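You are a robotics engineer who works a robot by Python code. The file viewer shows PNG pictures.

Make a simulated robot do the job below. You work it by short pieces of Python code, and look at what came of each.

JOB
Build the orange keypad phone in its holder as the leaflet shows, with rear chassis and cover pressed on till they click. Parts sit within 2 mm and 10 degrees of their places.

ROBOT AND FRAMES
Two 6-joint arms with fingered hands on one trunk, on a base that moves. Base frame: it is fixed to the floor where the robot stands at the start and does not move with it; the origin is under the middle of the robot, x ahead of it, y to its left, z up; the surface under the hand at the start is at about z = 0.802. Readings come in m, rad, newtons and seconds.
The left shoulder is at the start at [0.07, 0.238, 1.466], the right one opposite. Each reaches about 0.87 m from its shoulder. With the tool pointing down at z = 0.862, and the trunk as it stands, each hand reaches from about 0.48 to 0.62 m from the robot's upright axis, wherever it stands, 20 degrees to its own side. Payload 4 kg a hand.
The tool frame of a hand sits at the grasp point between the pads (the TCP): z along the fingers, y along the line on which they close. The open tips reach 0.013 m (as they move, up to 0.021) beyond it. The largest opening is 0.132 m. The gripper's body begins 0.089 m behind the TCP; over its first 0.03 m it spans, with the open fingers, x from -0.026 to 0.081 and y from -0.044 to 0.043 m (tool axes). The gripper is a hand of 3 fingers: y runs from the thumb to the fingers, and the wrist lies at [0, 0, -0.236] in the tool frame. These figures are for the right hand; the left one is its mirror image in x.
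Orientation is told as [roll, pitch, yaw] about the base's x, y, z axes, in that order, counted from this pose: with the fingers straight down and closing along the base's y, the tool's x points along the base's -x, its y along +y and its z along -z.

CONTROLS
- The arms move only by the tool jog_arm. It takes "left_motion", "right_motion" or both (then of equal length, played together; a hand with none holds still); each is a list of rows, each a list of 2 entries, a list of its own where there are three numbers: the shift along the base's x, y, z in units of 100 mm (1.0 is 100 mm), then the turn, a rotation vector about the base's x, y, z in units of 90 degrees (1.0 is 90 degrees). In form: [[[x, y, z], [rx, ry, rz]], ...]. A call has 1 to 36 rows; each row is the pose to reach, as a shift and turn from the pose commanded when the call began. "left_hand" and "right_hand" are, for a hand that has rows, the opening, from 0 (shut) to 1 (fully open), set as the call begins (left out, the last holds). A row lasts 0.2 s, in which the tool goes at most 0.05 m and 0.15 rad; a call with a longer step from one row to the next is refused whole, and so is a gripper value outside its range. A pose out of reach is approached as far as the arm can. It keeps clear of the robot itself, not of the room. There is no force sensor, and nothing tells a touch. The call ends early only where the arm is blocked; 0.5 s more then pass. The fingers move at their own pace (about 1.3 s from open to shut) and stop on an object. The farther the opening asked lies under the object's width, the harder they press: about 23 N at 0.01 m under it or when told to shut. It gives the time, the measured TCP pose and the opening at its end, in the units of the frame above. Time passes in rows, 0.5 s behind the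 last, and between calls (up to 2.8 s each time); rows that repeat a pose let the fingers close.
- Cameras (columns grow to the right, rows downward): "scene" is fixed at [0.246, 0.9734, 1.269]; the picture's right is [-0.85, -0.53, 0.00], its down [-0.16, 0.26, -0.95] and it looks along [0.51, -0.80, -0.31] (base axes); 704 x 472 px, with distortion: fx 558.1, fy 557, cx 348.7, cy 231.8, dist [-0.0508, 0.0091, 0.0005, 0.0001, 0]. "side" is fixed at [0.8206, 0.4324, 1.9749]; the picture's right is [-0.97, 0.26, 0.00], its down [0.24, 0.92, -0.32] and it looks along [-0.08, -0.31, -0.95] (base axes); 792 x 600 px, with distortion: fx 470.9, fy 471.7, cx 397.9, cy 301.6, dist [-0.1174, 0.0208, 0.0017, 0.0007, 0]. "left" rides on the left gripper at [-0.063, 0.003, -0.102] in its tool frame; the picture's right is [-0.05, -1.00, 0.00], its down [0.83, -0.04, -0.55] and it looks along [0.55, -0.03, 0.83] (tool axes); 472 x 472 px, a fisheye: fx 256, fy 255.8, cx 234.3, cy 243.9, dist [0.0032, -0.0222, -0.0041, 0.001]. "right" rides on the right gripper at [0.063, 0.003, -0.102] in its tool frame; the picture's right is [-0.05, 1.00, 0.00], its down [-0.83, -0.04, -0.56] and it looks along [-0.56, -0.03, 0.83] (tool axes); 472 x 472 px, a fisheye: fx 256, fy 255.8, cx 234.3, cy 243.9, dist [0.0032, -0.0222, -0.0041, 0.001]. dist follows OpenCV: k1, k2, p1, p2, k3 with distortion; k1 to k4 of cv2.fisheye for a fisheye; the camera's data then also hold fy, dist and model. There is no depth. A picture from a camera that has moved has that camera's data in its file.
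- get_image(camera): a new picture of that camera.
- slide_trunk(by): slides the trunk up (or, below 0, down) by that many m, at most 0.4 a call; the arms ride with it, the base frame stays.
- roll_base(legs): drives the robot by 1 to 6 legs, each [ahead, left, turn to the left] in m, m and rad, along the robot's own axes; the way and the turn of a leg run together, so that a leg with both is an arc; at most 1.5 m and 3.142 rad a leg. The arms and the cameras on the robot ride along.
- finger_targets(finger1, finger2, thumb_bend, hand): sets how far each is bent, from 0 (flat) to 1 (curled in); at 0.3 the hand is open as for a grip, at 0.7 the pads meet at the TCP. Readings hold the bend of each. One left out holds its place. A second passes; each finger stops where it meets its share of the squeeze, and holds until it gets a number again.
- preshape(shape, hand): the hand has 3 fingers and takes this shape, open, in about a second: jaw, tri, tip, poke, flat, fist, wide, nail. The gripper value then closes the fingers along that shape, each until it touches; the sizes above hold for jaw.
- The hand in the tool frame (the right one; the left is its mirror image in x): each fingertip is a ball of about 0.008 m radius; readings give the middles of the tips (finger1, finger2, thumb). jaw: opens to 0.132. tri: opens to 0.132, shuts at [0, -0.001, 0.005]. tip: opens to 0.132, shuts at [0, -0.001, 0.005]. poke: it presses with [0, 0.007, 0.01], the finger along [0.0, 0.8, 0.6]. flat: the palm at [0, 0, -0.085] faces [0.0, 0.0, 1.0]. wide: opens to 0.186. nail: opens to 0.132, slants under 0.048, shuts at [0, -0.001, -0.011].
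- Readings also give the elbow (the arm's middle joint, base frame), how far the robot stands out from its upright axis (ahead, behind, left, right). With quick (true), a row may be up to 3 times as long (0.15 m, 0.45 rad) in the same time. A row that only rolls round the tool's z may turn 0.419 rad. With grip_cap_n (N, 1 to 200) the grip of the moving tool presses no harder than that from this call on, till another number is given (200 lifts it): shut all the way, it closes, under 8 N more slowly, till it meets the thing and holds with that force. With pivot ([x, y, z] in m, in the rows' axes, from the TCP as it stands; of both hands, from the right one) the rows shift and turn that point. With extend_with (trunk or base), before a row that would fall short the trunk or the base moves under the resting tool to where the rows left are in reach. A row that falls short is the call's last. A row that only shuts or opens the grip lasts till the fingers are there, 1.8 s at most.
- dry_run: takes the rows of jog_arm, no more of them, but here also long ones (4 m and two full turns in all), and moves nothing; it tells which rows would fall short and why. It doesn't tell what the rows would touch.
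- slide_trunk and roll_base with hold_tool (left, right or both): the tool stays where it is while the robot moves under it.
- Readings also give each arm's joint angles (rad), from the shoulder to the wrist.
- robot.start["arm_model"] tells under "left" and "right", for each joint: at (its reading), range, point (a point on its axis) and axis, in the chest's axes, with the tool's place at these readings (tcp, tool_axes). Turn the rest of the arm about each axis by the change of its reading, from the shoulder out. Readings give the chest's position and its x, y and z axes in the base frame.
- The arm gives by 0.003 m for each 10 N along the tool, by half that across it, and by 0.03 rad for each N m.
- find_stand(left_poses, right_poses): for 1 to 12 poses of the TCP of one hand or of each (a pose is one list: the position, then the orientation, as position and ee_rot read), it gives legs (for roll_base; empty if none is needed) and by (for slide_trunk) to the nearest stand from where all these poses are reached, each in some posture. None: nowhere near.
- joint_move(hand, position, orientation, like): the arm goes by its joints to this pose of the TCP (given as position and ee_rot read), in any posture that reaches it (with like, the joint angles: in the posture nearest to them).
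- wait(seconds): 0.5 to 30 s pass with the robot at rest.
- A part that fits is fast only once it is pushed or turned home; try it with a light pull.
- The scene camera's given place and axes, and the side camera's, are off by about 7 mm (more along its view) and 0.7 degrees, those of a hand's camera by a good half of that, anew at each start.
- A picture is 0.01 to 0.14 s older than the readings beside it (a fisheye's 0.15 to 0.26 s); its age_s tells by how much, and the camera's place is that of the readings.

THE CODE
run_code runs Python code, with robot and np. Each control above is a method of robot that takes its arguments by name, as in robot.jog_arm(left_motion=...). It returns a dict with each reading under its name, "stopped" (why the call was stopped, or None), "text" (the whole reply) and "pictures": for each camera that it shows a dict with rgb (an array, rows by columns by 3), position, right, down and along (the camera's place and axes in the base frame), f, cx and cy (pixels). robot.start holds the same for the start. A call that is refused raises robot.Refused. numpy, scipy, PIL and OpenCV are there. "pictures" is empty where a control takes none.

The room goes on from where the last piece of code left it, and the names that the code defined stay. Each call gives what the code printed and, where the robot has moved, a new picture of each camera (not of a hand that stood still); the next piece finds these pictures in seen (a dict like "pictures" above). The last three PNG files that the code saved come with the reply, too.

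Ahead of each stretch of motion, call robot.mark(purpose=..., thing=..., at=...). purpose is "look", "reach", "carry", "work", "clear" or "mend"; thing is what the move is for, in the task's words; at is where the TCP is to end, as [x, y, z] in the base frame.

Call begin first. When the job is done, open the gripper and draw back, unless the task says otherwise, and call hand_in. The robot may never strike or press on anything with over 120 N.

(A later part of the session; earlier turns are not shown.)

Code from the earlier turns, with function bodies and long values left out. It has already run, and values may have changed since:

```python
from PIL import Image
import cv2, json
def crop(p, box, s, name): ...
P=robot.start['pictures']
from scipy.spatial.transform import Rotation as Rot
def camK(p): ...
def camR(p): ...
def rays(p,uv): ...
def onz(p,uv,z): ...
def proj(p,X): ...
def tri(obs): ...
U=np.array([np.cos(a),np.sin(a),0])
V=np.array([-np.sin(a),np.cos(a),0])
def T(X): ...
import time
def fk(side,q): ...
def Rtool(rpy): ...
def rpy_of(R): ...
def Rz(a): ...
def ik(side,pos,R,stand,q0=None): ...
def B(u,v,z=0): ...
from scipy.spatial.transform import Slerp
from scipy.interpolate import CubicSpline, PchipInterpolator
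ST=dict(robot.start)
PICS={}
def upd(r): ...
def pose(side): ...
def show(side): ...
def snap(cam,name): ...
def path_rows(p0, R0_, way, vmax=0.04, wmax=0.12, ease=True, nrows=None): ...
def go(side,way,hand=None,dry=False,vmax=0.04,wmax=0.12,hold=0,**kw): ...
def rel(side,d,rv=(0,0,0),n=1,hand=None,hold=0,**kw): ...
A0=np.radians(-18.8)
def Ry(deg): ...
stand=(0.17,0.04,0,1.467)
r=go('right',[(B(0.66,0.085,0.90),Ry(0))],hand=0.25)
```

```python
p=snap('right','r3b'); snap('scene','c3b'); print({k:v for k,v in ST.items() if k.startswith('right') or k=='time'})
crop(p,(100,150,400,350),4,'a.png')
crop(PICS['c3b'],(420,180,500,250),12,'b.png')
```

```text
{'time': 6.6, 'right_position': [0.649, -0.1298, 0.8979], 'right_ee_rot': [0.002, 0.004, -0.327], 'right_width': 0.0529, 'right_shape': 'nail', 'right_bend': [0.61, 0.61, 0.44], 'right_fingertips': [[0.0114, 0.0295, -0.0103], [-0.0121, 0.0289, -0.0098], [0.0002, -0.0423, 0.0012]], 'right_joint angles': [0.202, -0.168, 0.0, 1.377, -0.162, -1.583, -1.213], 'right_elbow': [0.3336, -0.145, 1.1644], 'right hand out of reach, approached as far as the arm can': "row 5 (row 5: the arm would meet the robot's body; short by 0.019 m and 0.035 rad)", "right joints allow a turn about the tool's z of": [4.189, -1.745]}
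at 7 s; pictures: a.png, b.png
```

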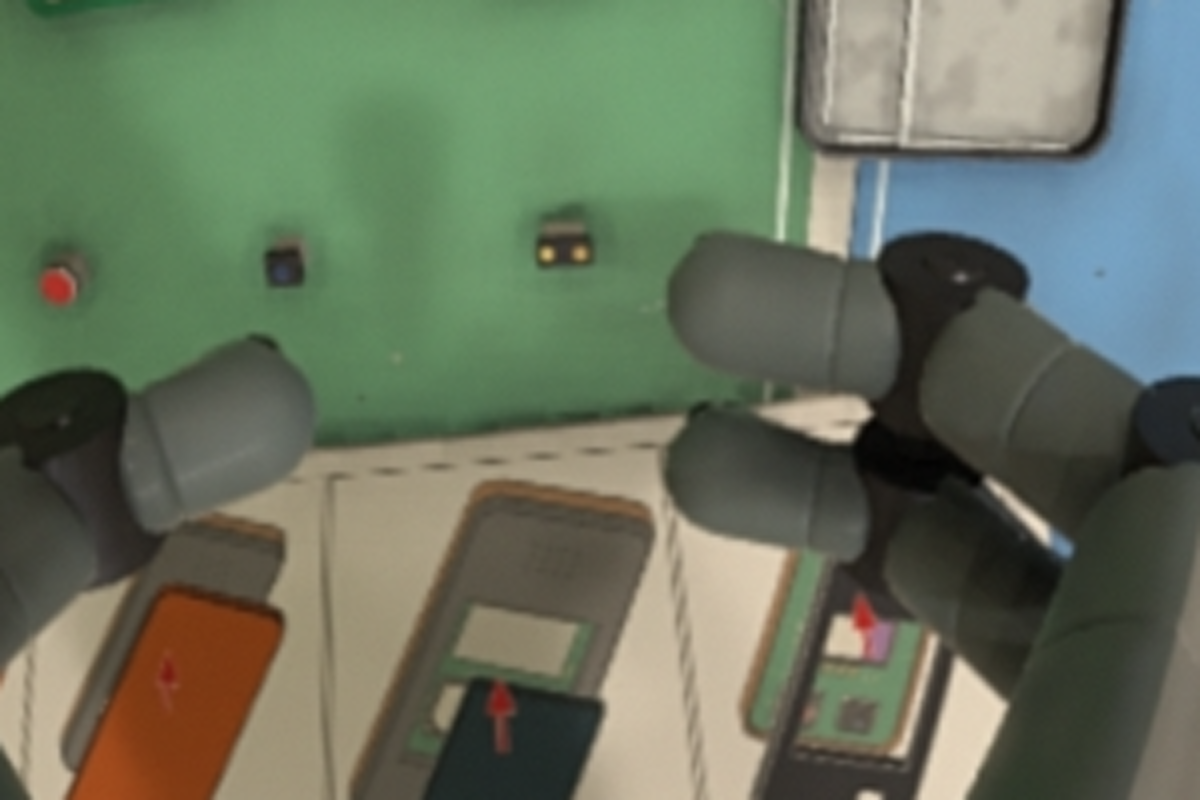

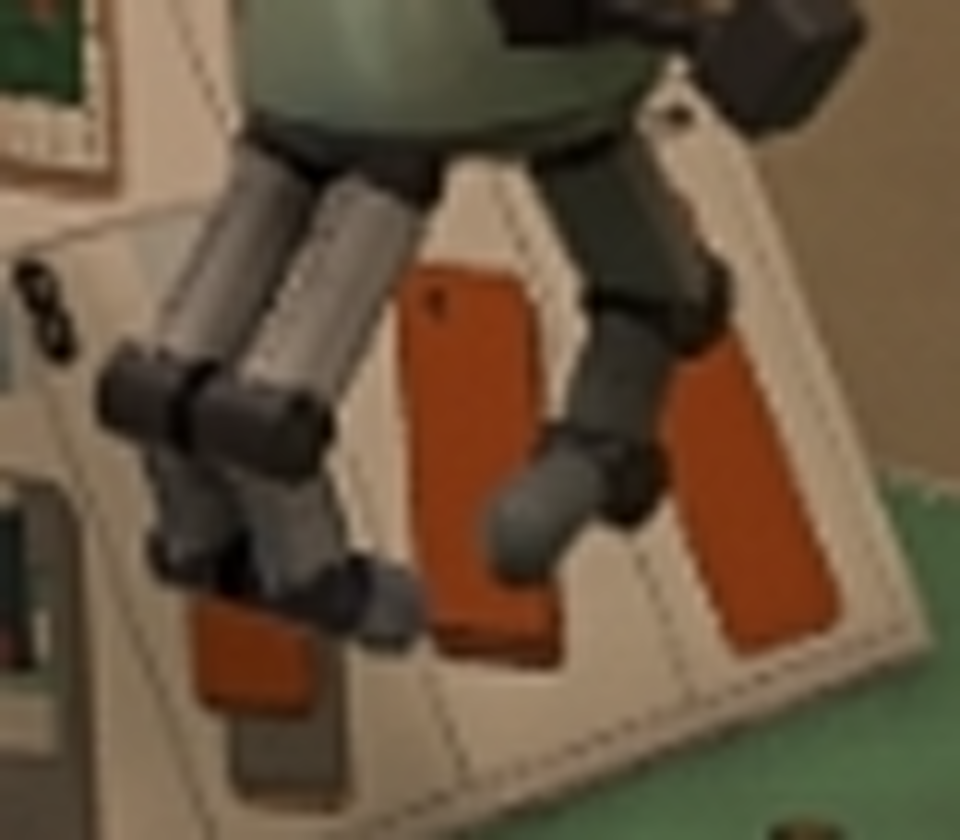

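```python
r=robot.get_image(camera='right'); print(r.keys(), r['text'])
r=upd(robot.wait(seconds=0.5)); print({k:v for k,v in r.items() if k.startswith('right') or k=='time'})
p=snap('right','r3b'); snap('scene','c3b')
im=p['rgb'].copy()
pp,RR_=pose('right'); tips=np.array(ST['right_fingertips'])@RR_.T+pp
print(proj(p,tips), p['position'], RR_.T@(p['position']-pp), camR(p)@RR_)
crop(p,(100,150,400,350),4,'a.png')
```

```text
dict_keys(['stopped', 'text', 'taken', 'pictures']) taken
{'time': 7.6, 'right_position': [0.649, -0.13, 0.898], 'right_ee_rot': [0.0, 0.005, -0.326], 'right_width': 0.0306, 'right_shape': 'nail', 'right_bend': [0.69, 0.69, 0.52], 'right_fingertips': [[0.0119, 0.0196, -0.012], [-0.0115, 0.0206, -0.0118], [0.0001, -0.021, -0.0137]], 'right_joint angles': [0.201, -0.168, 0.0, 1.379, -0.162, -1.583, -1.215], 'right_elbow': [0.3336, -0.145, 1.1644]}
[[281.9922 222.6524]
 [281.4913 266.8991]
 [187.0114 252.8311]] [ 0.5908 -0.1073  1.0008] [ 0.0629  0.0029 -0.1025] [[-0.0536  0.9986  0.0002]
 [-0.8302 -0.0444 -0.5558]
 [-0.5549 -0.03    0.8313]]
at 8 s; pictures: scene, right, side, a.png
```

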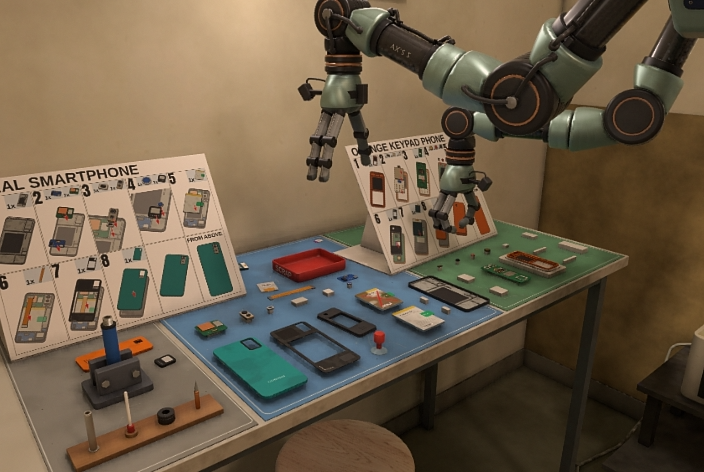

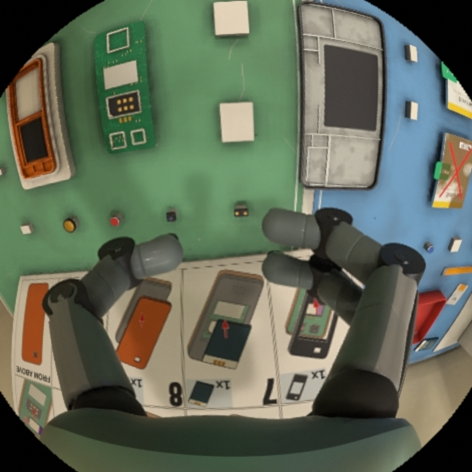

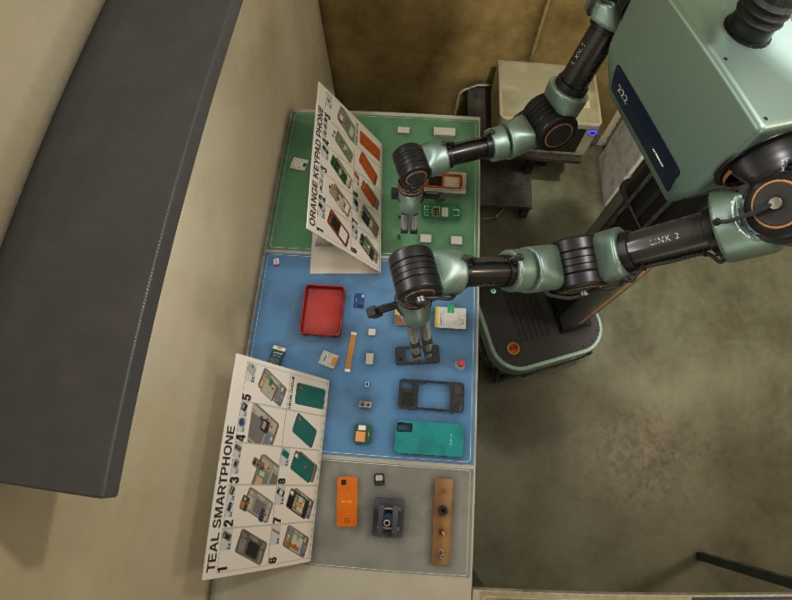

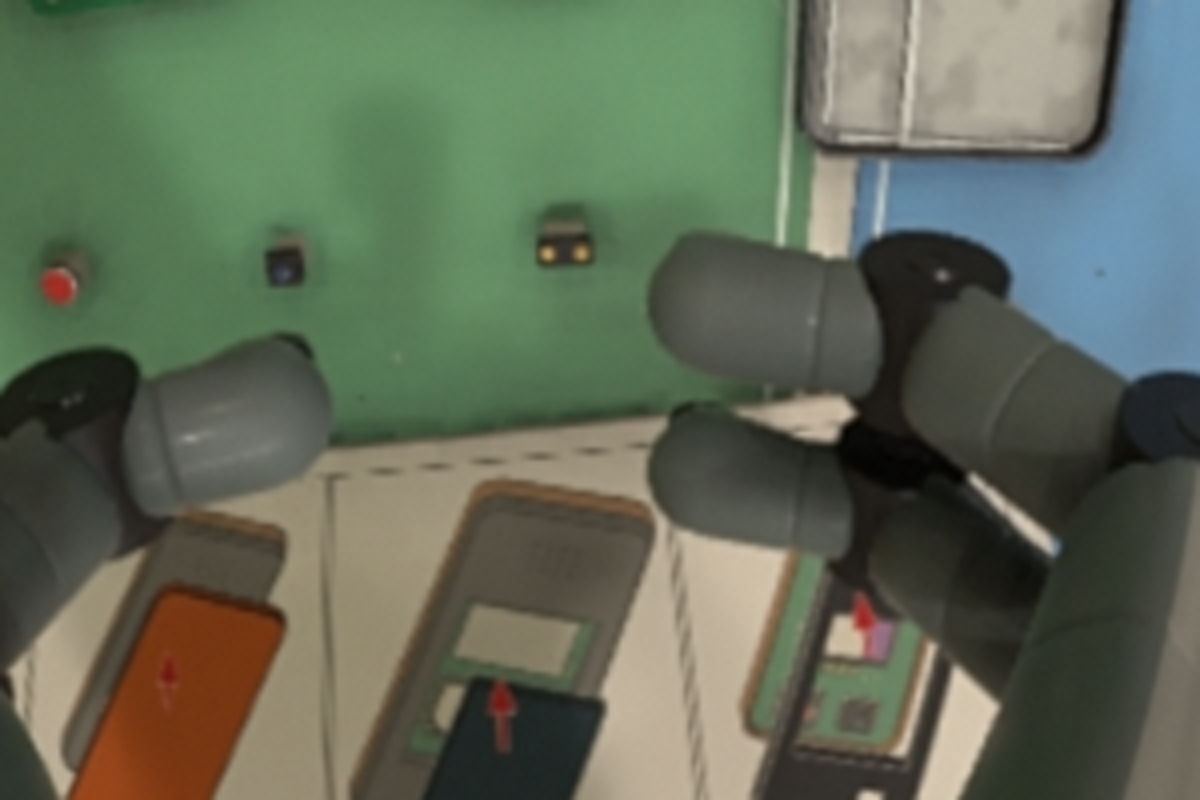

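```python
def snap(cam,name,n=4):
    ims=[]
    for i in range(n):
        p=robot.get_image(camera=cam)['pictures'][cam]; ims.append(p['rgb'].astype(np.float32))
    m=np.mean(ims,0)
    PICS[name]=dict(p,rgb=np.clip(m+.5,0,255).astype(np.uint8),fl=m,cam=cam,st=dict((a,b) for a,b in ST.items() if a not in('pictures','arm_model')),sd=float(np.std(ims[0]-ims[-1])))
    return PICS[name]
def crop(p, box, s, name, gam=1.0, grid=0):
    im = p.get('fl',p['rgb']) if isinstance(p,dict) else p
    x0,y0,x1,y1=box
    c=cv2.resize(np.ascontiguousarray(im[y0:y1,x0:x1]).astype(np.float32),None,fx=s,fy=s,interpolation=cv2.INTER_LANCZOS4)
    c=(255*(np.clip(c,0,255)/255)**gam).astype(np.uint8)
    if grid:
        for x in range(-(-x0//grid)*grid,x1,grid):
            X=int((x-x0+.5)*s); cv2.line(c,(X,0),(X,8),(255,255,0),1); cv2.putText(c,str(x),(X-12,22),0,.4,(255,255,0),1)
        for y in range(-(-y0//grid)*grid,y1,grid):
            Y=int((y-y0+.5)*s); cv2.line(c,(0,Y),(8,Y),(255,255,0),1); cv2.putText(c,str(y),(10,Y+4),0,.4,(255,255,0),1)
    if name: Image.fromarray(c).save(name)
    return c
t=time.time(); p=snap('right','r3b',8); print(p['sd'],time.time()-t); c=snap('scene','c3b',8); l=snap('left','l3',8)
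crop(p,(140,190,320,300),7,'a.png',gam=.6,grid=10)
crop(c,(295,130,355,190),16,'b.png',gam=.6,grid=10)
crop(p,(0,30,170,200),7,'c.png',gam=.8,grid=10)
```

```text
1.0945231914520264 2.867286205291748
at 8 s; pictures: a.png, b.png, c.png
```

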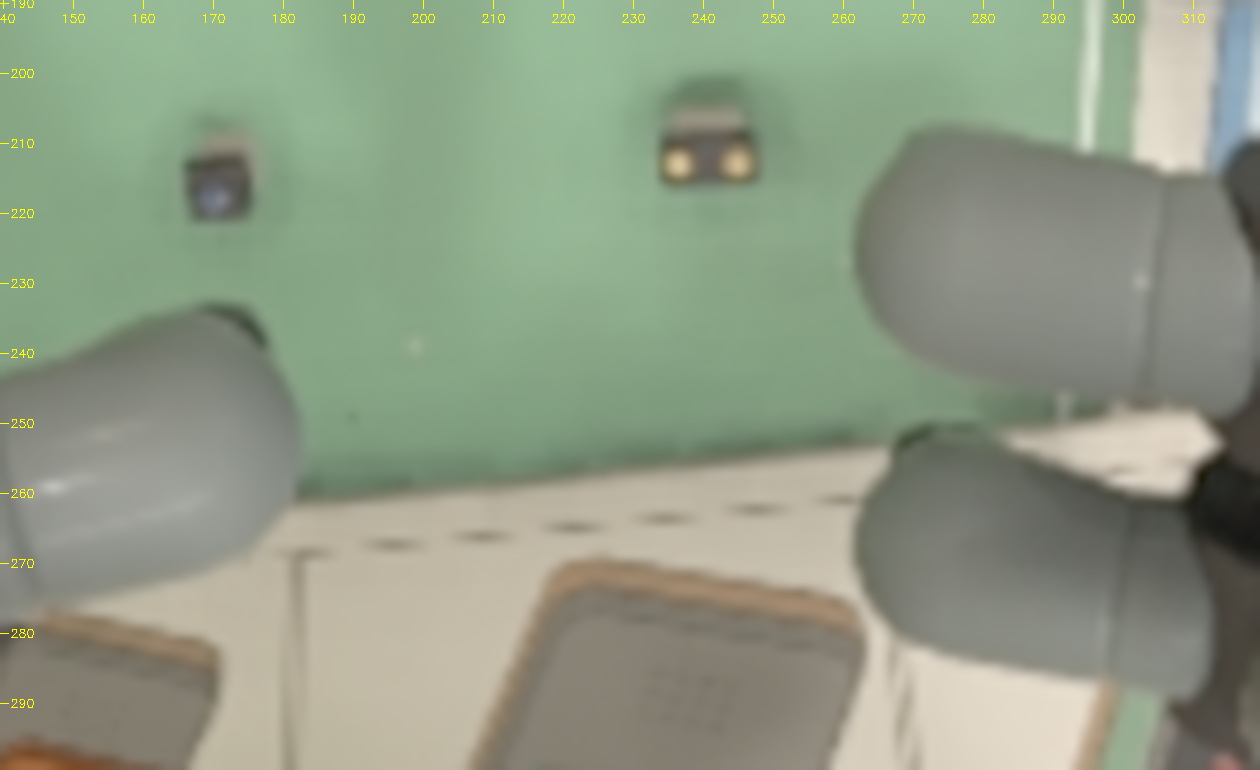

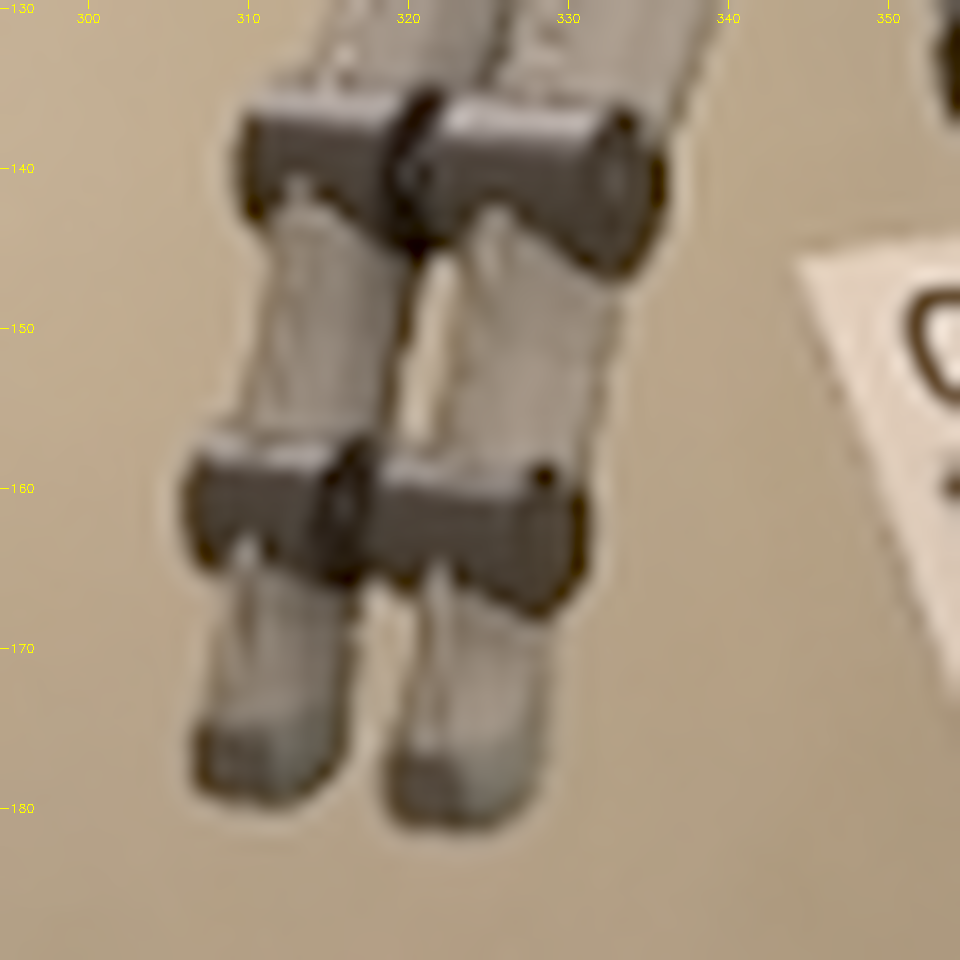

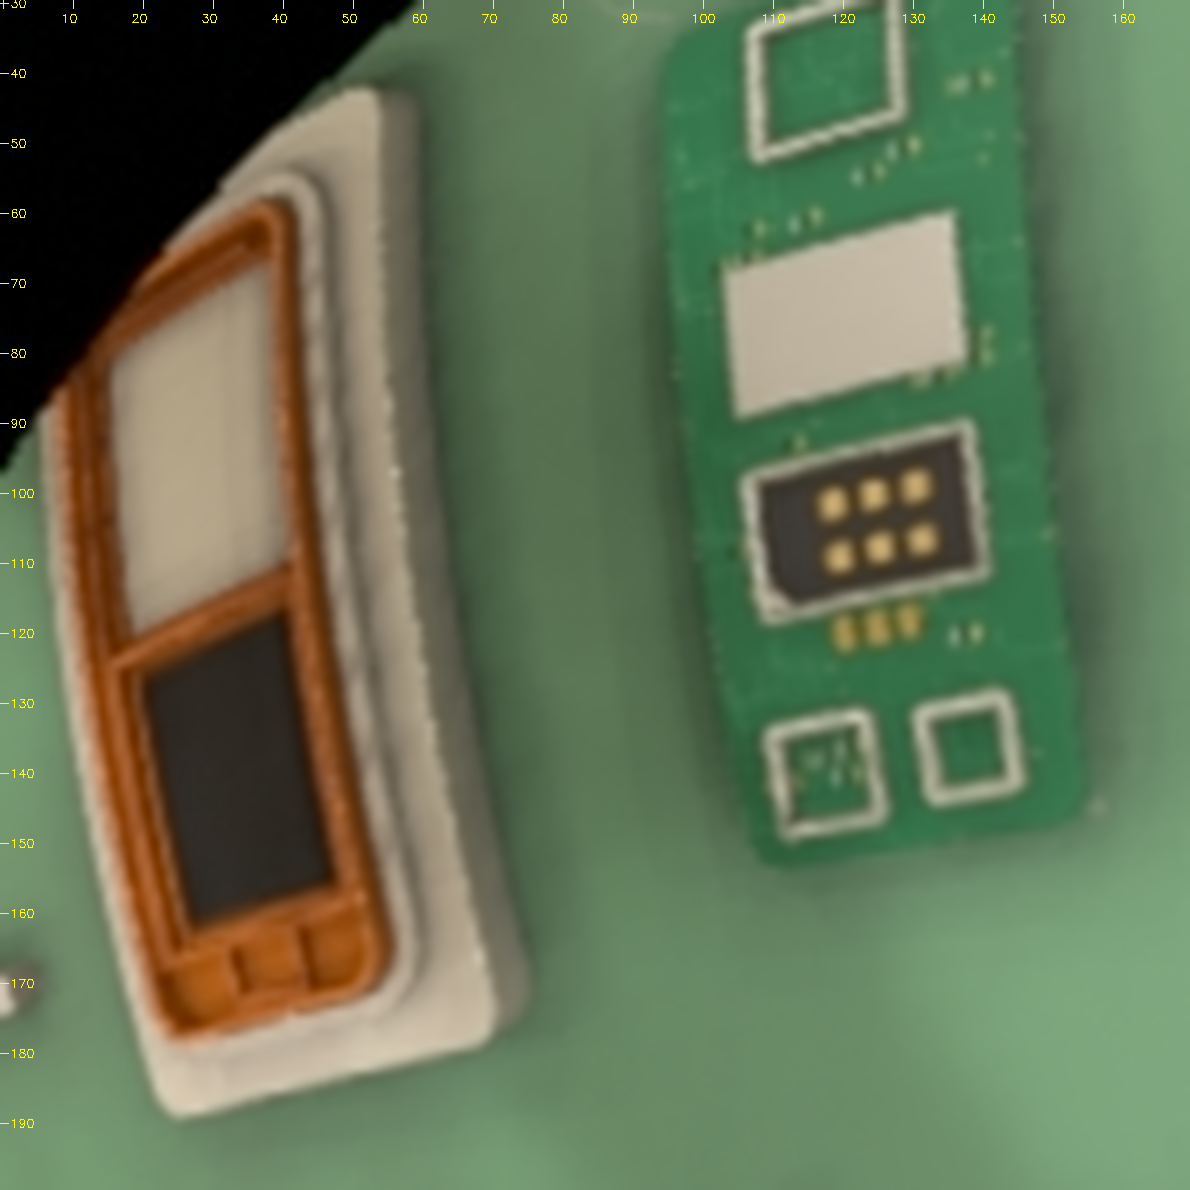

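```python
from scipy.sparse import lil_matrix
CAL={k:np.zeros(6) for k in('right','left','side','scene')}
def corr(p,d):
    R=camR(p); q=dict(p); Rn=Rot.from_rotvec(d[3:]).as_matrix()@R
    q['position']=np.array(p['position'])+R.T@d[:3]; q['right'],q['down'],q['along']=Rn; return q
ADJ={}
def cam(name):
    p=PICS[name]; q=corr(p,CAL[p['cam']])
    if name in ADJ: q=corr(q,ADJ[name])
    return q
def img(p): return p['fl'] if 'fl' in p else p['rgb'].astype(np.float32)
def patch(p,X,ex,ey,n,res,interp=cv2.INTER_CUBIC):
    nx,ny=(n,n) if np.isscalar(n) else n
    gx=(np.arange(nx)-(nx-1)/2)*res; gy=(np.arange(ny)-(ny-1)/2)*res
    G=X+gx[None,:,None]*ex+gy[:,None,None]*ey
    uv=proj(p,G).astype(np.float32)
    return cv2.remap(img(p),uv[...,0],uv[...,1],interp),uv
def ortho(p,u,v,z,su,sv,res,name=None,gam=1,grid=0.01,lines=False):
    nx,ny=int(sv/res),int(su/res)
    o,_=patch(p,B(u,v,z),-V,-U,(nx,ny),res,cv2.INTER_LANCZOS4)
    o=np.ascontiguousarray((255*(np.clip(o,0,255)/255)**gam).astype(np.uint8))
    if grid:
        for k in range(int(np.ceil((v-sv/2)/grid)),int((v+sv/2)//grid)+1):
            X=int(round((nx-1)/2-(k*grid-v)/res)); cv2.line(o,(X,0),(X,ny if lines else 8),(255,255,0),1); cv2.putText(o,'%d'%round(k*grid*1000),(X-14,22),0,.4,(255,255,0),1)
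        for k in range(int(np.ceil((u-su/2)/grid)),int((u+su/2)//grid)+1):
            Y=int(round((ny-1)/2-(k*grid-u)/res)); cv2.line(o,(0,Y),(nx if lines else 8,Y),(255,255,0),1); cv2.putText(o,'%d'%round(k*grid*1000),(10,Y+4),0,.4,(255,255,0),1)
    if name: Image.fromarray(o).save(name)
    return o
def save(ims,name,ax=1): Image.fromarray(np.concatenate(ims,ax)).save(name)
save([ortho(cam(n),0.59,0.03,0.81,0.26,0.36,0.0005,grid=0.02) for n in('start_right','r2')],'a.png')
save([ortho(cam(n),0.59,0.03,0.81,0.26,0.36,0.0005,grid=0.02) for n in('r3b','start_side')],'b.png')
save([ortho(cam(n),0.59,0.03,0.81,0.26,0.36,0.0005,grid=0.02) for n in('start_left','r1')],'c.png')
```

```text
at 8 s; pictures: a.png, b.png, c.png
```

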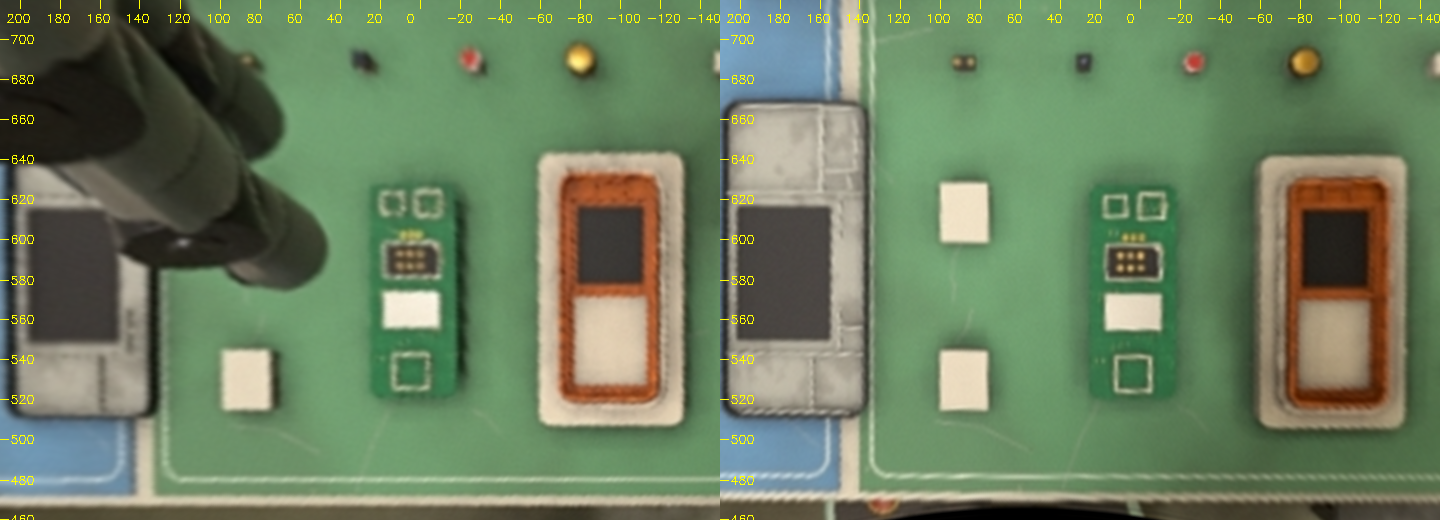

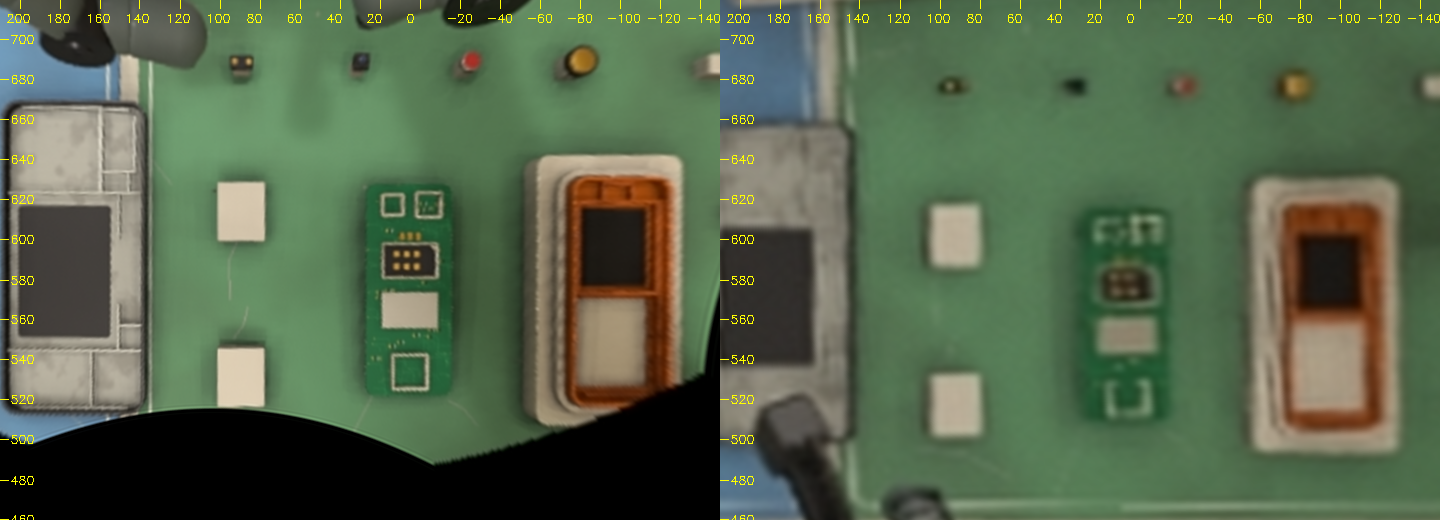

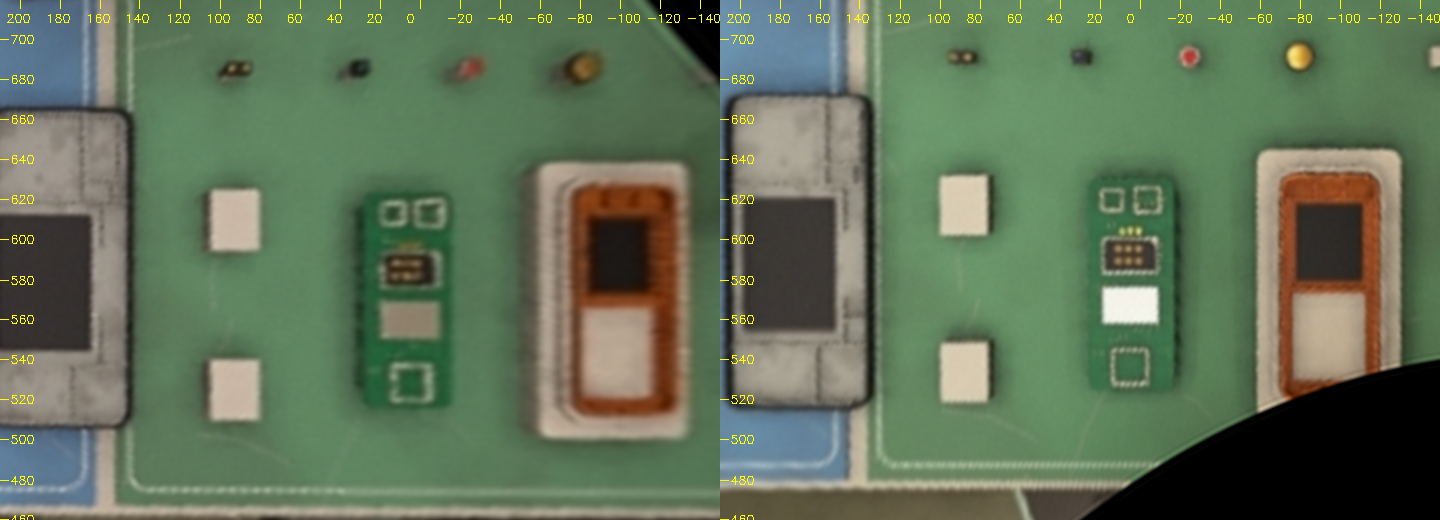

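```python
from scipy.ndimage import gaussian_filter
def pxsize(p,X,ex,ey):
    a=proj(p,np.array([X,X+ex*1e-3,X+ey*1e-3])); J=np.c_[a[1]-a[0],a[2]-a[0]]/1e-3
    s=np.linalg.svd(J,compute_uv=False); return 1/s[0],1/s[1]
def inview(p,uv):
    h,w=p['rgb'].shape[:2]
    ok=(uv[...,0]>2)&(uv[...,0]<w-3)&(uv[...,1]>2)&(uv[...,1]<h-3)
    if p['model']=='fisheye': ok&=(np.hypot(uv[...,0]-p['cx'],uv[...,1]-p['cy'])<258)&(uv[...,1]<410)
    return ok
def match(pa,pb,X,half,search,ex=None,ey=None):
    ex=-V if ex is None else ex; ey=-U if ey is None else ey
    sa=pxsize(pa,X,ex,ey); sb=pxsize(pb,X,ex,ey); ma=np.sqrt(sa[0]*sa[1]); mb=np.sqrt(sb[0]*sb[1])
    if max(sa[1],sb[1])>half/2.5: return None
    res=max(ma,mb)/3; n=2*int(half/res)+1; m=n+2*int(search/res+1)
    A,ua=patch(pa,X,ex,ey,n,res); Bb,ub=patch(pb,X,ex,ey,m,res)
    k=(m-n)//2
    if not inview(pa,ua).all() or not inview(pb,ub[k:-k,k:-k]).all(): return None
    if ma<mb: A=cv2.GaussianBlur(A,(0,0),max(.3,.6*np.sqrt(mb**2-ma**2)/res))
    else: Bb=cv2.GaussianBlur(Bb,(0,0),max(.3,.6*np.sqrt(ma**2-mb**2)/res))
    r=cv2.matchTemplate(Bb,A,cv2.TM_CCOEFF_NORMED); _,mx,_,(i,j)=cv2.minMaxLoc(r)
    if i in(0,r.shape[1]-1) or j in(0,r.shape[0]-1): return None
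    gx=(r[j,i+1]-r[j,i-1])/2; gy=(r[j+1,i]-r[j-1,i])/2
    H=np.array([[r[j,i+1]-2*mx+r[j,i-1],(r[j+1,i+1]-r[j+1,i-1]-r[j-1,i+1]+r[j-1,i-1])/4],[0,r[j+1,i]-2*mx+r[j-1,i]]]); H[1,0]=H[0,1]
    ev=np.linalg.eigvalsh(-H)
    if ev[0]<=0 or ev[0]/ev[1]<0.12: return None
    d=-np.linalg.solve(H,[gx,gy])
    if np.abs(d).max()>1: return None
    Y=X+ex*(i+d[0]-k)*res+ey*(j+d[1]-k)*res
    return proj(pb,Y),mx
def detect(name,u0,u1,v0,v1,z,md=0.012,n=150):
    p=cam(name); res=0.0007
    o,uv=patch(p,B((u0+u1)/2,(v0+v1)/2,z),-V,-U,(int((v1-v0)/res),int((u1-u0)/res)),res)
    g=cv2.GaussianBlur(o.mean(2),(0,0),1.2); m=cv2.erode(inview(p,uv).astype(np.uint8),np.ones((25,25)))
    f=cv2.goodFeaturesToTrack(g,n,0.01,md/res,mask=m,blockSize=9).reshape(-1,2).astype(int)
    return [dict(ref=name,uv=uv[y,x].astype(float),X=onz(p,uv[y,x],z),obs={}) for x,y in f]
def rematch(LM,views,search,thr=0.85):
    cams={n:cam(n) for n in set(views)|set(l['ref'] for l in LM)}
    for l in LM:
        pa=cams[l['ref']]; X=onz(pa,l['uv'],l['X'][2]); l['obs'][l['ref']]=l['uv']
        for n in views:
            if n==l['ref']: continue
            l['obs'].pop(n,None); pb=cams[n]
            if np.dot(X-pb['position'],pb['along'])<0: continue
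            s=max(pxsize(pb,X,U,V)[1],pxsize(pa,X,U,V)[1])
            m=match(pa,pb,X,max(0.008,4.5*s),search+(0.008 if PICS[n]['cam'] in('side','scene') and search>0.005 else 0))
            if m and m[1]>thr: l['obs'][n]=m[0]
def ba(LM,views,sp=0.0006,sr=0.0012,free=('right','left','side','scene'),minobs=3):
    L_=[l for l in LM if sum(n in views for n in l['obs'])>=minobs]
    hv=[n for n in views if PICS[n]['cam'] in('right','left')]
    x0=np.r_[np.concatenate([CAL[k] for k in free]) if free else [],np.concatenate([ADJ.get(n,np.zeros(6)) for n in hv]),np.concatenate([l['X'] for l in L_])]
    nc=6*len(free); nv=6*len(hv)
    ob={n:([i for i,l in enumerate(L_) if n in l['obs']],np.array([l['obs'][n] for l in L_ if n in l['obs']])) for n in views}
    def f(x,ret=False):
        cal=dict(CAL); cal.update({k:x[6*i:6*i+6] for i,k in enumerate(free)}); X=x[nc+nv:].reshape(-1,3); out=[]
        for n in views:
            if not ob[n][0]: continue
            p=corr(PICS[n],cal[PICS[n]['cam']])
            if n in hv: p=corr(p,x[nc+6*hv.index(n):][:6])
            e=(proj(p,X[ob[n][0]])-ob[n][1])
            if ret: print(n,len(e),np.median(np.linalg.norm(e,axis=1)).round(2))
            e=e/0.25; r=np.linalg.norm(e,axis=1,keepdims=True)+1e-9
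            out.append((e/r*1.5*np.sqrt(np.log1p((r/1.5)**2))).ravel())
        for i,k in enumerate(free): out.append(x[6*i:6*i+6]/(np.r_[[0.0025]*3,[0.004]*3] if k in('left','right') else np.r_[[0.006]*3,[0.009]*3]))
        out.append((x[nc:nc+nv].reshape(-1,6)/np.r_[[sp]*3,[sr]*3]).ravel())
        return np.concatenate(out)
    r0=f(x0); Js=lil_matrix((len(r0),len(x0)),dtype=int); k=0
    for n in views:
        for i in ob[n][0]:
            if PICS[n]['cam'] in free: j=free.index(PICS[n]['cam']); Js[k:k+2,6*j:6*j+6]=1
            if n in hv: j=nc+6*hv.index(n); Js[k:k+2,j:j+6]=1
            Js[k:k+2,nc+nv+3*i:nc+nv+3*i+3]=1; k+=2
    for j in range(nc+nv): Js[k+j,j]=1
    from scipy.optimize._numdiff import approx_derivative, group_columns
    import scipy.sparse as sps, scipy.sparse.linalg as spl
    grp=group_columns(Js); x=x0; lam=1e-4; c=r0@r0
    for it in range(40):
        r=f(x); J=approx_derivative(f,x,method='2-point',abs_step=1e-7,f0=r,sparsity=(Js,grp)); H=(J.T@J).tocsc(); g=J.T@r
        for tr in range(8):
            dx=spl.spsolve(H+lam*sps.diags(H.diagonal()+1),-g); rn=f(x+dx)
            if rn@rn<c: break
            lam*=10
        else: break
        x=x+dx; lam=max(lam/10,1e-9); dc=c-rn@rn; c=rn@rn
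        if dc<1e-2: break
    f(x,True)
    for i,k in enumerate(free): CAL[k]=x[6*i:6*i+6]; print(k,CAL[k])
    for i,n in enumerate(hv): ADJ[n]=x[nc+6*i:nc+6*i+6]; print('  adj',n,ADJ[n])
    for l,X in zip(L_,x[nc+nv:].reshape(-1,3)): l['X']=X; l['ok']=True
    return L_
snap('side','s3b',6)
LM=detect('r2',0.47,0.72,-0.30,0.45,0.808)+detect('l3',0.47,0.86,0.25,0.85,0.808,n=120)
views=['start_right','r1','r2','r3b','start_left','l3','start_side','start_scene']
rematch(LM,views,0.009); L_=ba(LM,views)
rematch(LM,views,0.003); L_=ba(LM,views); print(len(L_))
zs=np.array([l['X'][2] for l in L_]); print(np.histogram(zs,np.arange(0.795,0.822,0.001)))
```

```text
start_right 99 0.11
r1 103 0.1
r2 122 0.11
r3b 70 0.1
start_left 93 0.11
l3 78 0.12
start_side 106 0.15
start_scene 8 0.14
right [ 0.0032 -0.0005 -0.0015 -0.0057 -0.0022 -0.0032]
left [ 0.0013 -0.0002  0.0011 -0.0064  0.0032  0.0046]
side [ 0.0004  0.0052 -0.0055 -0.0023  0.0089 -0.0047]
scene [ 0.0089  0.0027  0.0023  0.0028 -0.0079  0.0057]
  adj start_right [ 0.0001  0.0002  0.0003 -0.0003  0.0008 -0.0002]
  adj r1 [-0.0006 -0.0004 -0.0009 -0.0006  0.0009 -0.0014]
  adj r2 [ 0.0009  0.0006  0.001   0.0004 -0.0005  0.001 ]
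  adj r3b [-0.0002 -0.0004 -0.0004 -0.0001 -0.0015  0.0003]
  adj start_left [ 0.      0.0002 -0.0001  0.0002  0.0005  0.0001]
  adj l3 [ 0.     -0.0002  0.0002 -0.0008 -0.0002  0.0003]
start_right 99 0.12
r1 103 0.11
r2 122 0.11
r3b 69 0.1
start_left 94 0.12
l3 86 0.1
start_side 109 0.13
start_scene 47 0.15
right [ 0.0033 -0.0007 -0.0018 -0.0056 -0.0023 -0.0033]
left [ 0.001  -0.      0.0012 -0.0064  0.003   0.0047]
side [ 0.0007  0.0072 -0.0046 -0.0037  0.0089 -0.0045]
scene [ 0.009   0.0016  0.005   0.0038 -0.009   0.0041]
  adj start_right [ 0.      0.0001  0.0002 -0.0002  0.0007 -0.0003]
  adj r1 [-0.0006 -0.0003 -0.0009 -0.0005  0.0009 -0.0013]
  adj r2 [ 0.0009  0.0006  0.001   0.0003 -0.0004  0.001 ]
  adj r3b [-0.0002 -0.0004 -0.0004 -0.0002 -0.0015  0.0003]
  adj start_left [ 0.0001  0.0002 -0.0001  0.0001  0.0007 -0.0001]
  adj l3 [-0.     -0.0002  0.0002 -0.0007 -0.0004  0.0005]
139
(array([ 0,  0,  2,  3,  5,  2,  8,  5,  0,  2,  2, 16, 15, 12, 16, 12, 34,  4,  1,  0,  0,  0,  0,  0,  0,  0]), array([0.795, 0.796, 0.797, 0.798, 0.799, 0.8  , 0.801, 0.802, 0.803, 0.804, 0.805, 0.806, 0.807, 0.808, 0.809, 0.81 , 0.811, 0.812, 0.813, 0.814,
       0.815, 0.816, 0.817, 0.818, 0.819, 0.82 , 0.821]))
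at 8 s; pictures: none, as the robot has not moved
```

```python
# nominal camera in tool frame
def nominal(side):
    Ms=[];ts=[]
    for n,p in PICS.items():
        if p['cam']==side and n not in('r3',):
            R=Rtool(p['st'][side+'_ee_rot']); Ms.append(camR(p)@R); ts.append(R.T@(p['position']-np.array(p['st'][side+'_position'])))
    return Rot.from_matrix(np.array(Ms)).mean().as_matrix(),np.mean(ts,0)
NOM={s:nominal(s) for s in('left','right')}; print(NOM)
def toolcam(p):
    # the picture's camera expressed in the tool frame
    M,t=NOM[p['cam']]; q=dict(p); q['position']=t; q['right'],q['down'],q['along']=M; return corr(q,CAL[p['cam']])
def toolpose(pc):
    # true tool pose that goes with an adjusted camera
    q=toolcam(pc); R=camR(pc).T@camR(q); return np.array(pc['position'])-R@q['position'],R
def sphere_outline(p,c,r):
    d=c-p['position']; D=np.linalg.norm(d); d=d/D; a=np.cross(d,[1,0.3,0.1]); a/=np.linalg.norm(a); b=np.cross(d,a); th=np.arcsin(r/D)
    t=np.linspace(0,2*np.pi,60)
    return proj(p,p['position']+np.cos(th)*d+np.sin(th)*(np.cos(t)[:,None]*a+np.sin(t)[:,None]*b))
def draw(c,box,s,uv,col=(255,0,0),closed=True,dots=False):
    pts=((np.array(uv).reshape(-1,2)-box[:2]+.5)*s-.5)
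    if dots:
        for q in pts: cv2.circle(c,tuple(np.round(q*16).astype(int)),32,col,-1,cv2.LINE_AA,4)
    else: cv2.polylines(c,[np.round(pts*16).astype(np.int32)],closed,col,1,cv2.LINE_AA,4)
p=PICS['r3b']; q=toolcam(p); box=(140,190,320,300); c=crop(p,box,7,None,gam=.7,grid=10)
for t_ in p['st']['right_fingertips']: draw(c,box,7,sphere_outline(q,np.array(t_),0.008))
save([c],'a.png')
p=PICS['r2']; box=(50,180,410,280); c=crop(p,box,4,None,gam=.7,grid=10)
for t_ in p['st']['right_fingertips']: draw(c,box,4,sphere_outline(q,np.array(t_),0.008))
save([c],'b.png'); print(q['position'])
for l in L_:
    t_=T(l['X'])
    if t_[1]<0.14: print((t_*1000).round(1),len(l['obs']),end='; ')
```

```text
{'left': (array([[-0.0526, -0.9986, -0.0005],
       [ 0.8314, -0.0435, -0.5539],
       [ 0.5532, -0.0295,  0.8326]]), array([-0.0618,  0.0036, -0.1014])), 'right': (array([[-0.0522,  0.9986, -0.0006],
       [-0.8303, -0.0438, -0.5556],
       [-0.5549, -0.0285,  0.8314]]), array([ 0.0636,  0.0036, -0.1017]))}
[ 0.065   0.007  -0.1028]
[554.2  -3.5 808.9] 6; [554.2  20.1 808.8] 6; [568.8  20.9 808.7] 6; [568.1  -3.4 809.1] 6; [624.4  83.8 807. ] 7; [ 610.8 -162.6  807.4] 4; [539.3  84.  807. ] 7; [513.5  83.9 806.9] 7; [598.4  83.3 807.1] 6; [590.6   4.  808.3] 5; [513.4 103.8 806.7] 7; [625.1 103.6 806.9] 7; [539.1 103.7 806.9] 7; [598.9 103.  806.7] 6; [609.3  -5.3 809.7] 4; [ 610.8 -211.7  808.2] 3; [537.5   1.4 809.8] 5; [523.    0.8 810. ] 6; [523.6  15.4 809.8] 6; [618.6  13.3 809.7] 4; [538.2  16.1 809.7] 5; [ 689.5 -146.6  806.3] 6; [ 683.8 -158.1  806.6] 6; [687.8 -73.6 809.7] 5; [ 601.5 -283.5  811.3] 3; [ 601.8 -260.5  809.7] 4; [ 711.7 -264.   806.4] 4; [ 681.2 -263.8  806.5] 5; [ 711.3 -281.5  807.2] 4; [599.7  13.2 808.9] 5; [610.6 -77.3 812.1] 6; [690.   30.8 806.8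] 6; [683.9 -20.  809.6] 3; [ 680.7 -281.   807.3] 4; [506.5 -58.4 808.5] 4; [575.5 -77.5 811.8] 7; [ 637.4 -124.5  809.1] 6; [636.  -58.3 808.3] 6; [ 564.7 -107.5  809.1] 7; [ 623.6 -113.7  812.9] 6; [ 505.9 -125.1  809.3] 4; [ 610.6 -106.6  811.2] 6; [ 525.7 -107.4  810.2] 4; [622.9 -69.3 812.1] 6; [518.4 -69.1 811.3] 4; [621.4 -82.8 813.2] 4; [553.7  92.5 799.6] 5; [518.7  29.2 805.3] 5;
at 8 s; pictures: a.png, b.png
```

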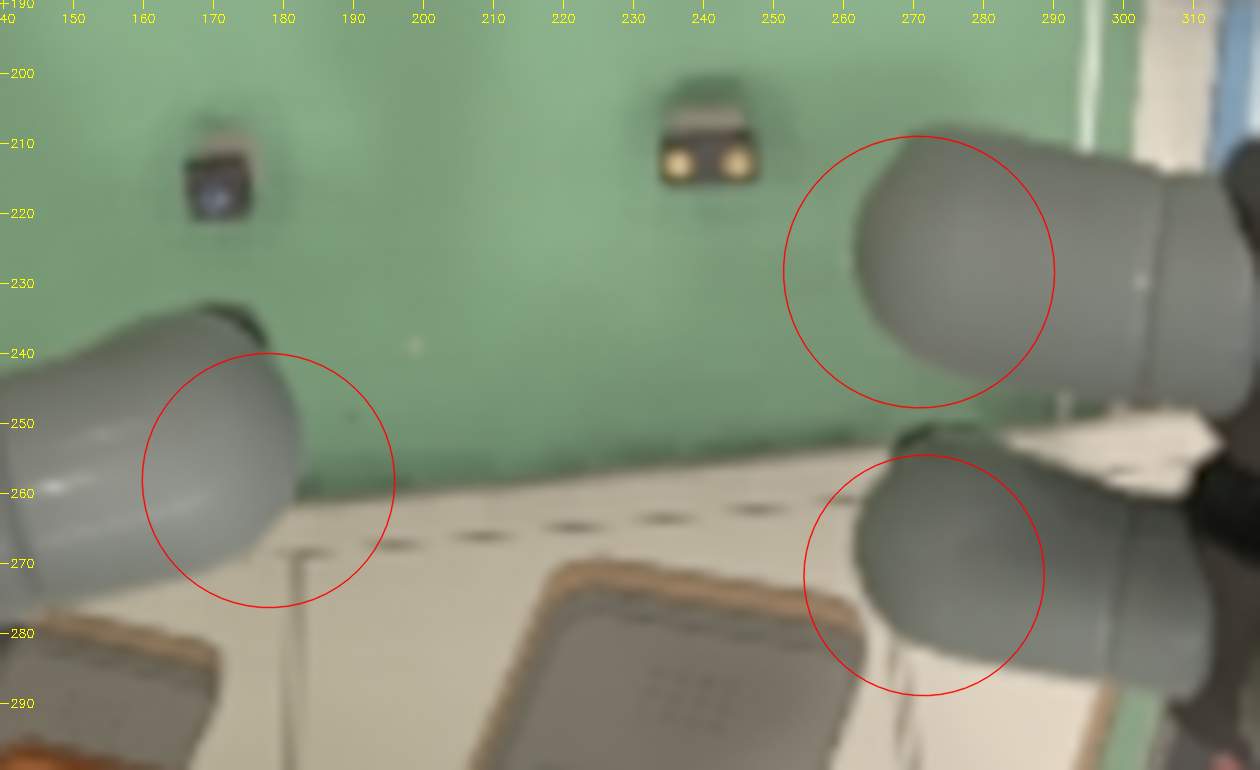

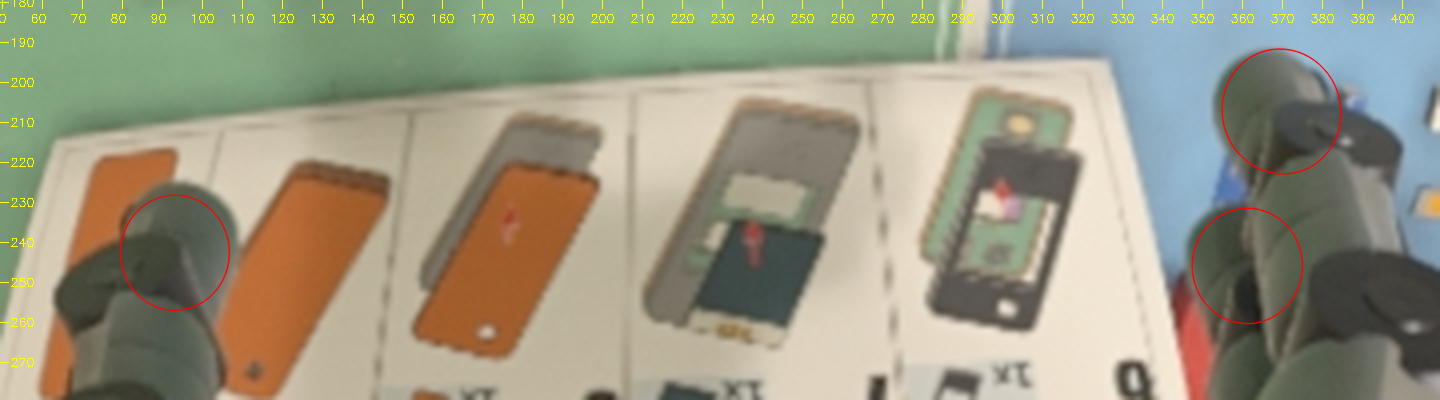

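```python
r=upd(robot.wait(seconds=0.5)); print({k:v for k,v in r.items() if k.startswith('right') or k=='time'})
p=snap('right','r3c'); q=toolcam(p); box=(100,190,360,320); c=crop(p,box,5,None,gam=.7,grid=10)
for t_ in p['st']['right_fingertips']: draw(c,box,5,sphere_outline(q,np.array(t_),0.008))
save([c],'a.png')
c=snap('scene','c3c',6); crop(c,(420,185,490,245),16,'b.png',gam=.7,grid=10)
s=snap('side','s3c',6); crop(s,(385,170,445,245),14,'c.png',gam=.7,grid=10)
```

```text
{'time': 8.1, 'right_position': [0.649, -0.13, 0.8981], 'right_ee_rot': [0.0, 0.005, -0.326], 'right_width': 0.0318, 'right_shape': 'nail', 'right_bend': [0.65, 0.65, 0.47], 'right_fingertips': [[0.0118, 0.0241, -0.0111], [-0.0117, 0.0245, -0.0111], [0.0004, -0.0259, -0.0117]], 'right_joint angles': [0.202, -0.168, 0.0, 1.379, -0.162, -1.583, -1.215], 'right_elbow': [0.3336, -0.145, 1.1644]}
at 8 s; pictures: scene, side, a.png, b.png, c.png
```

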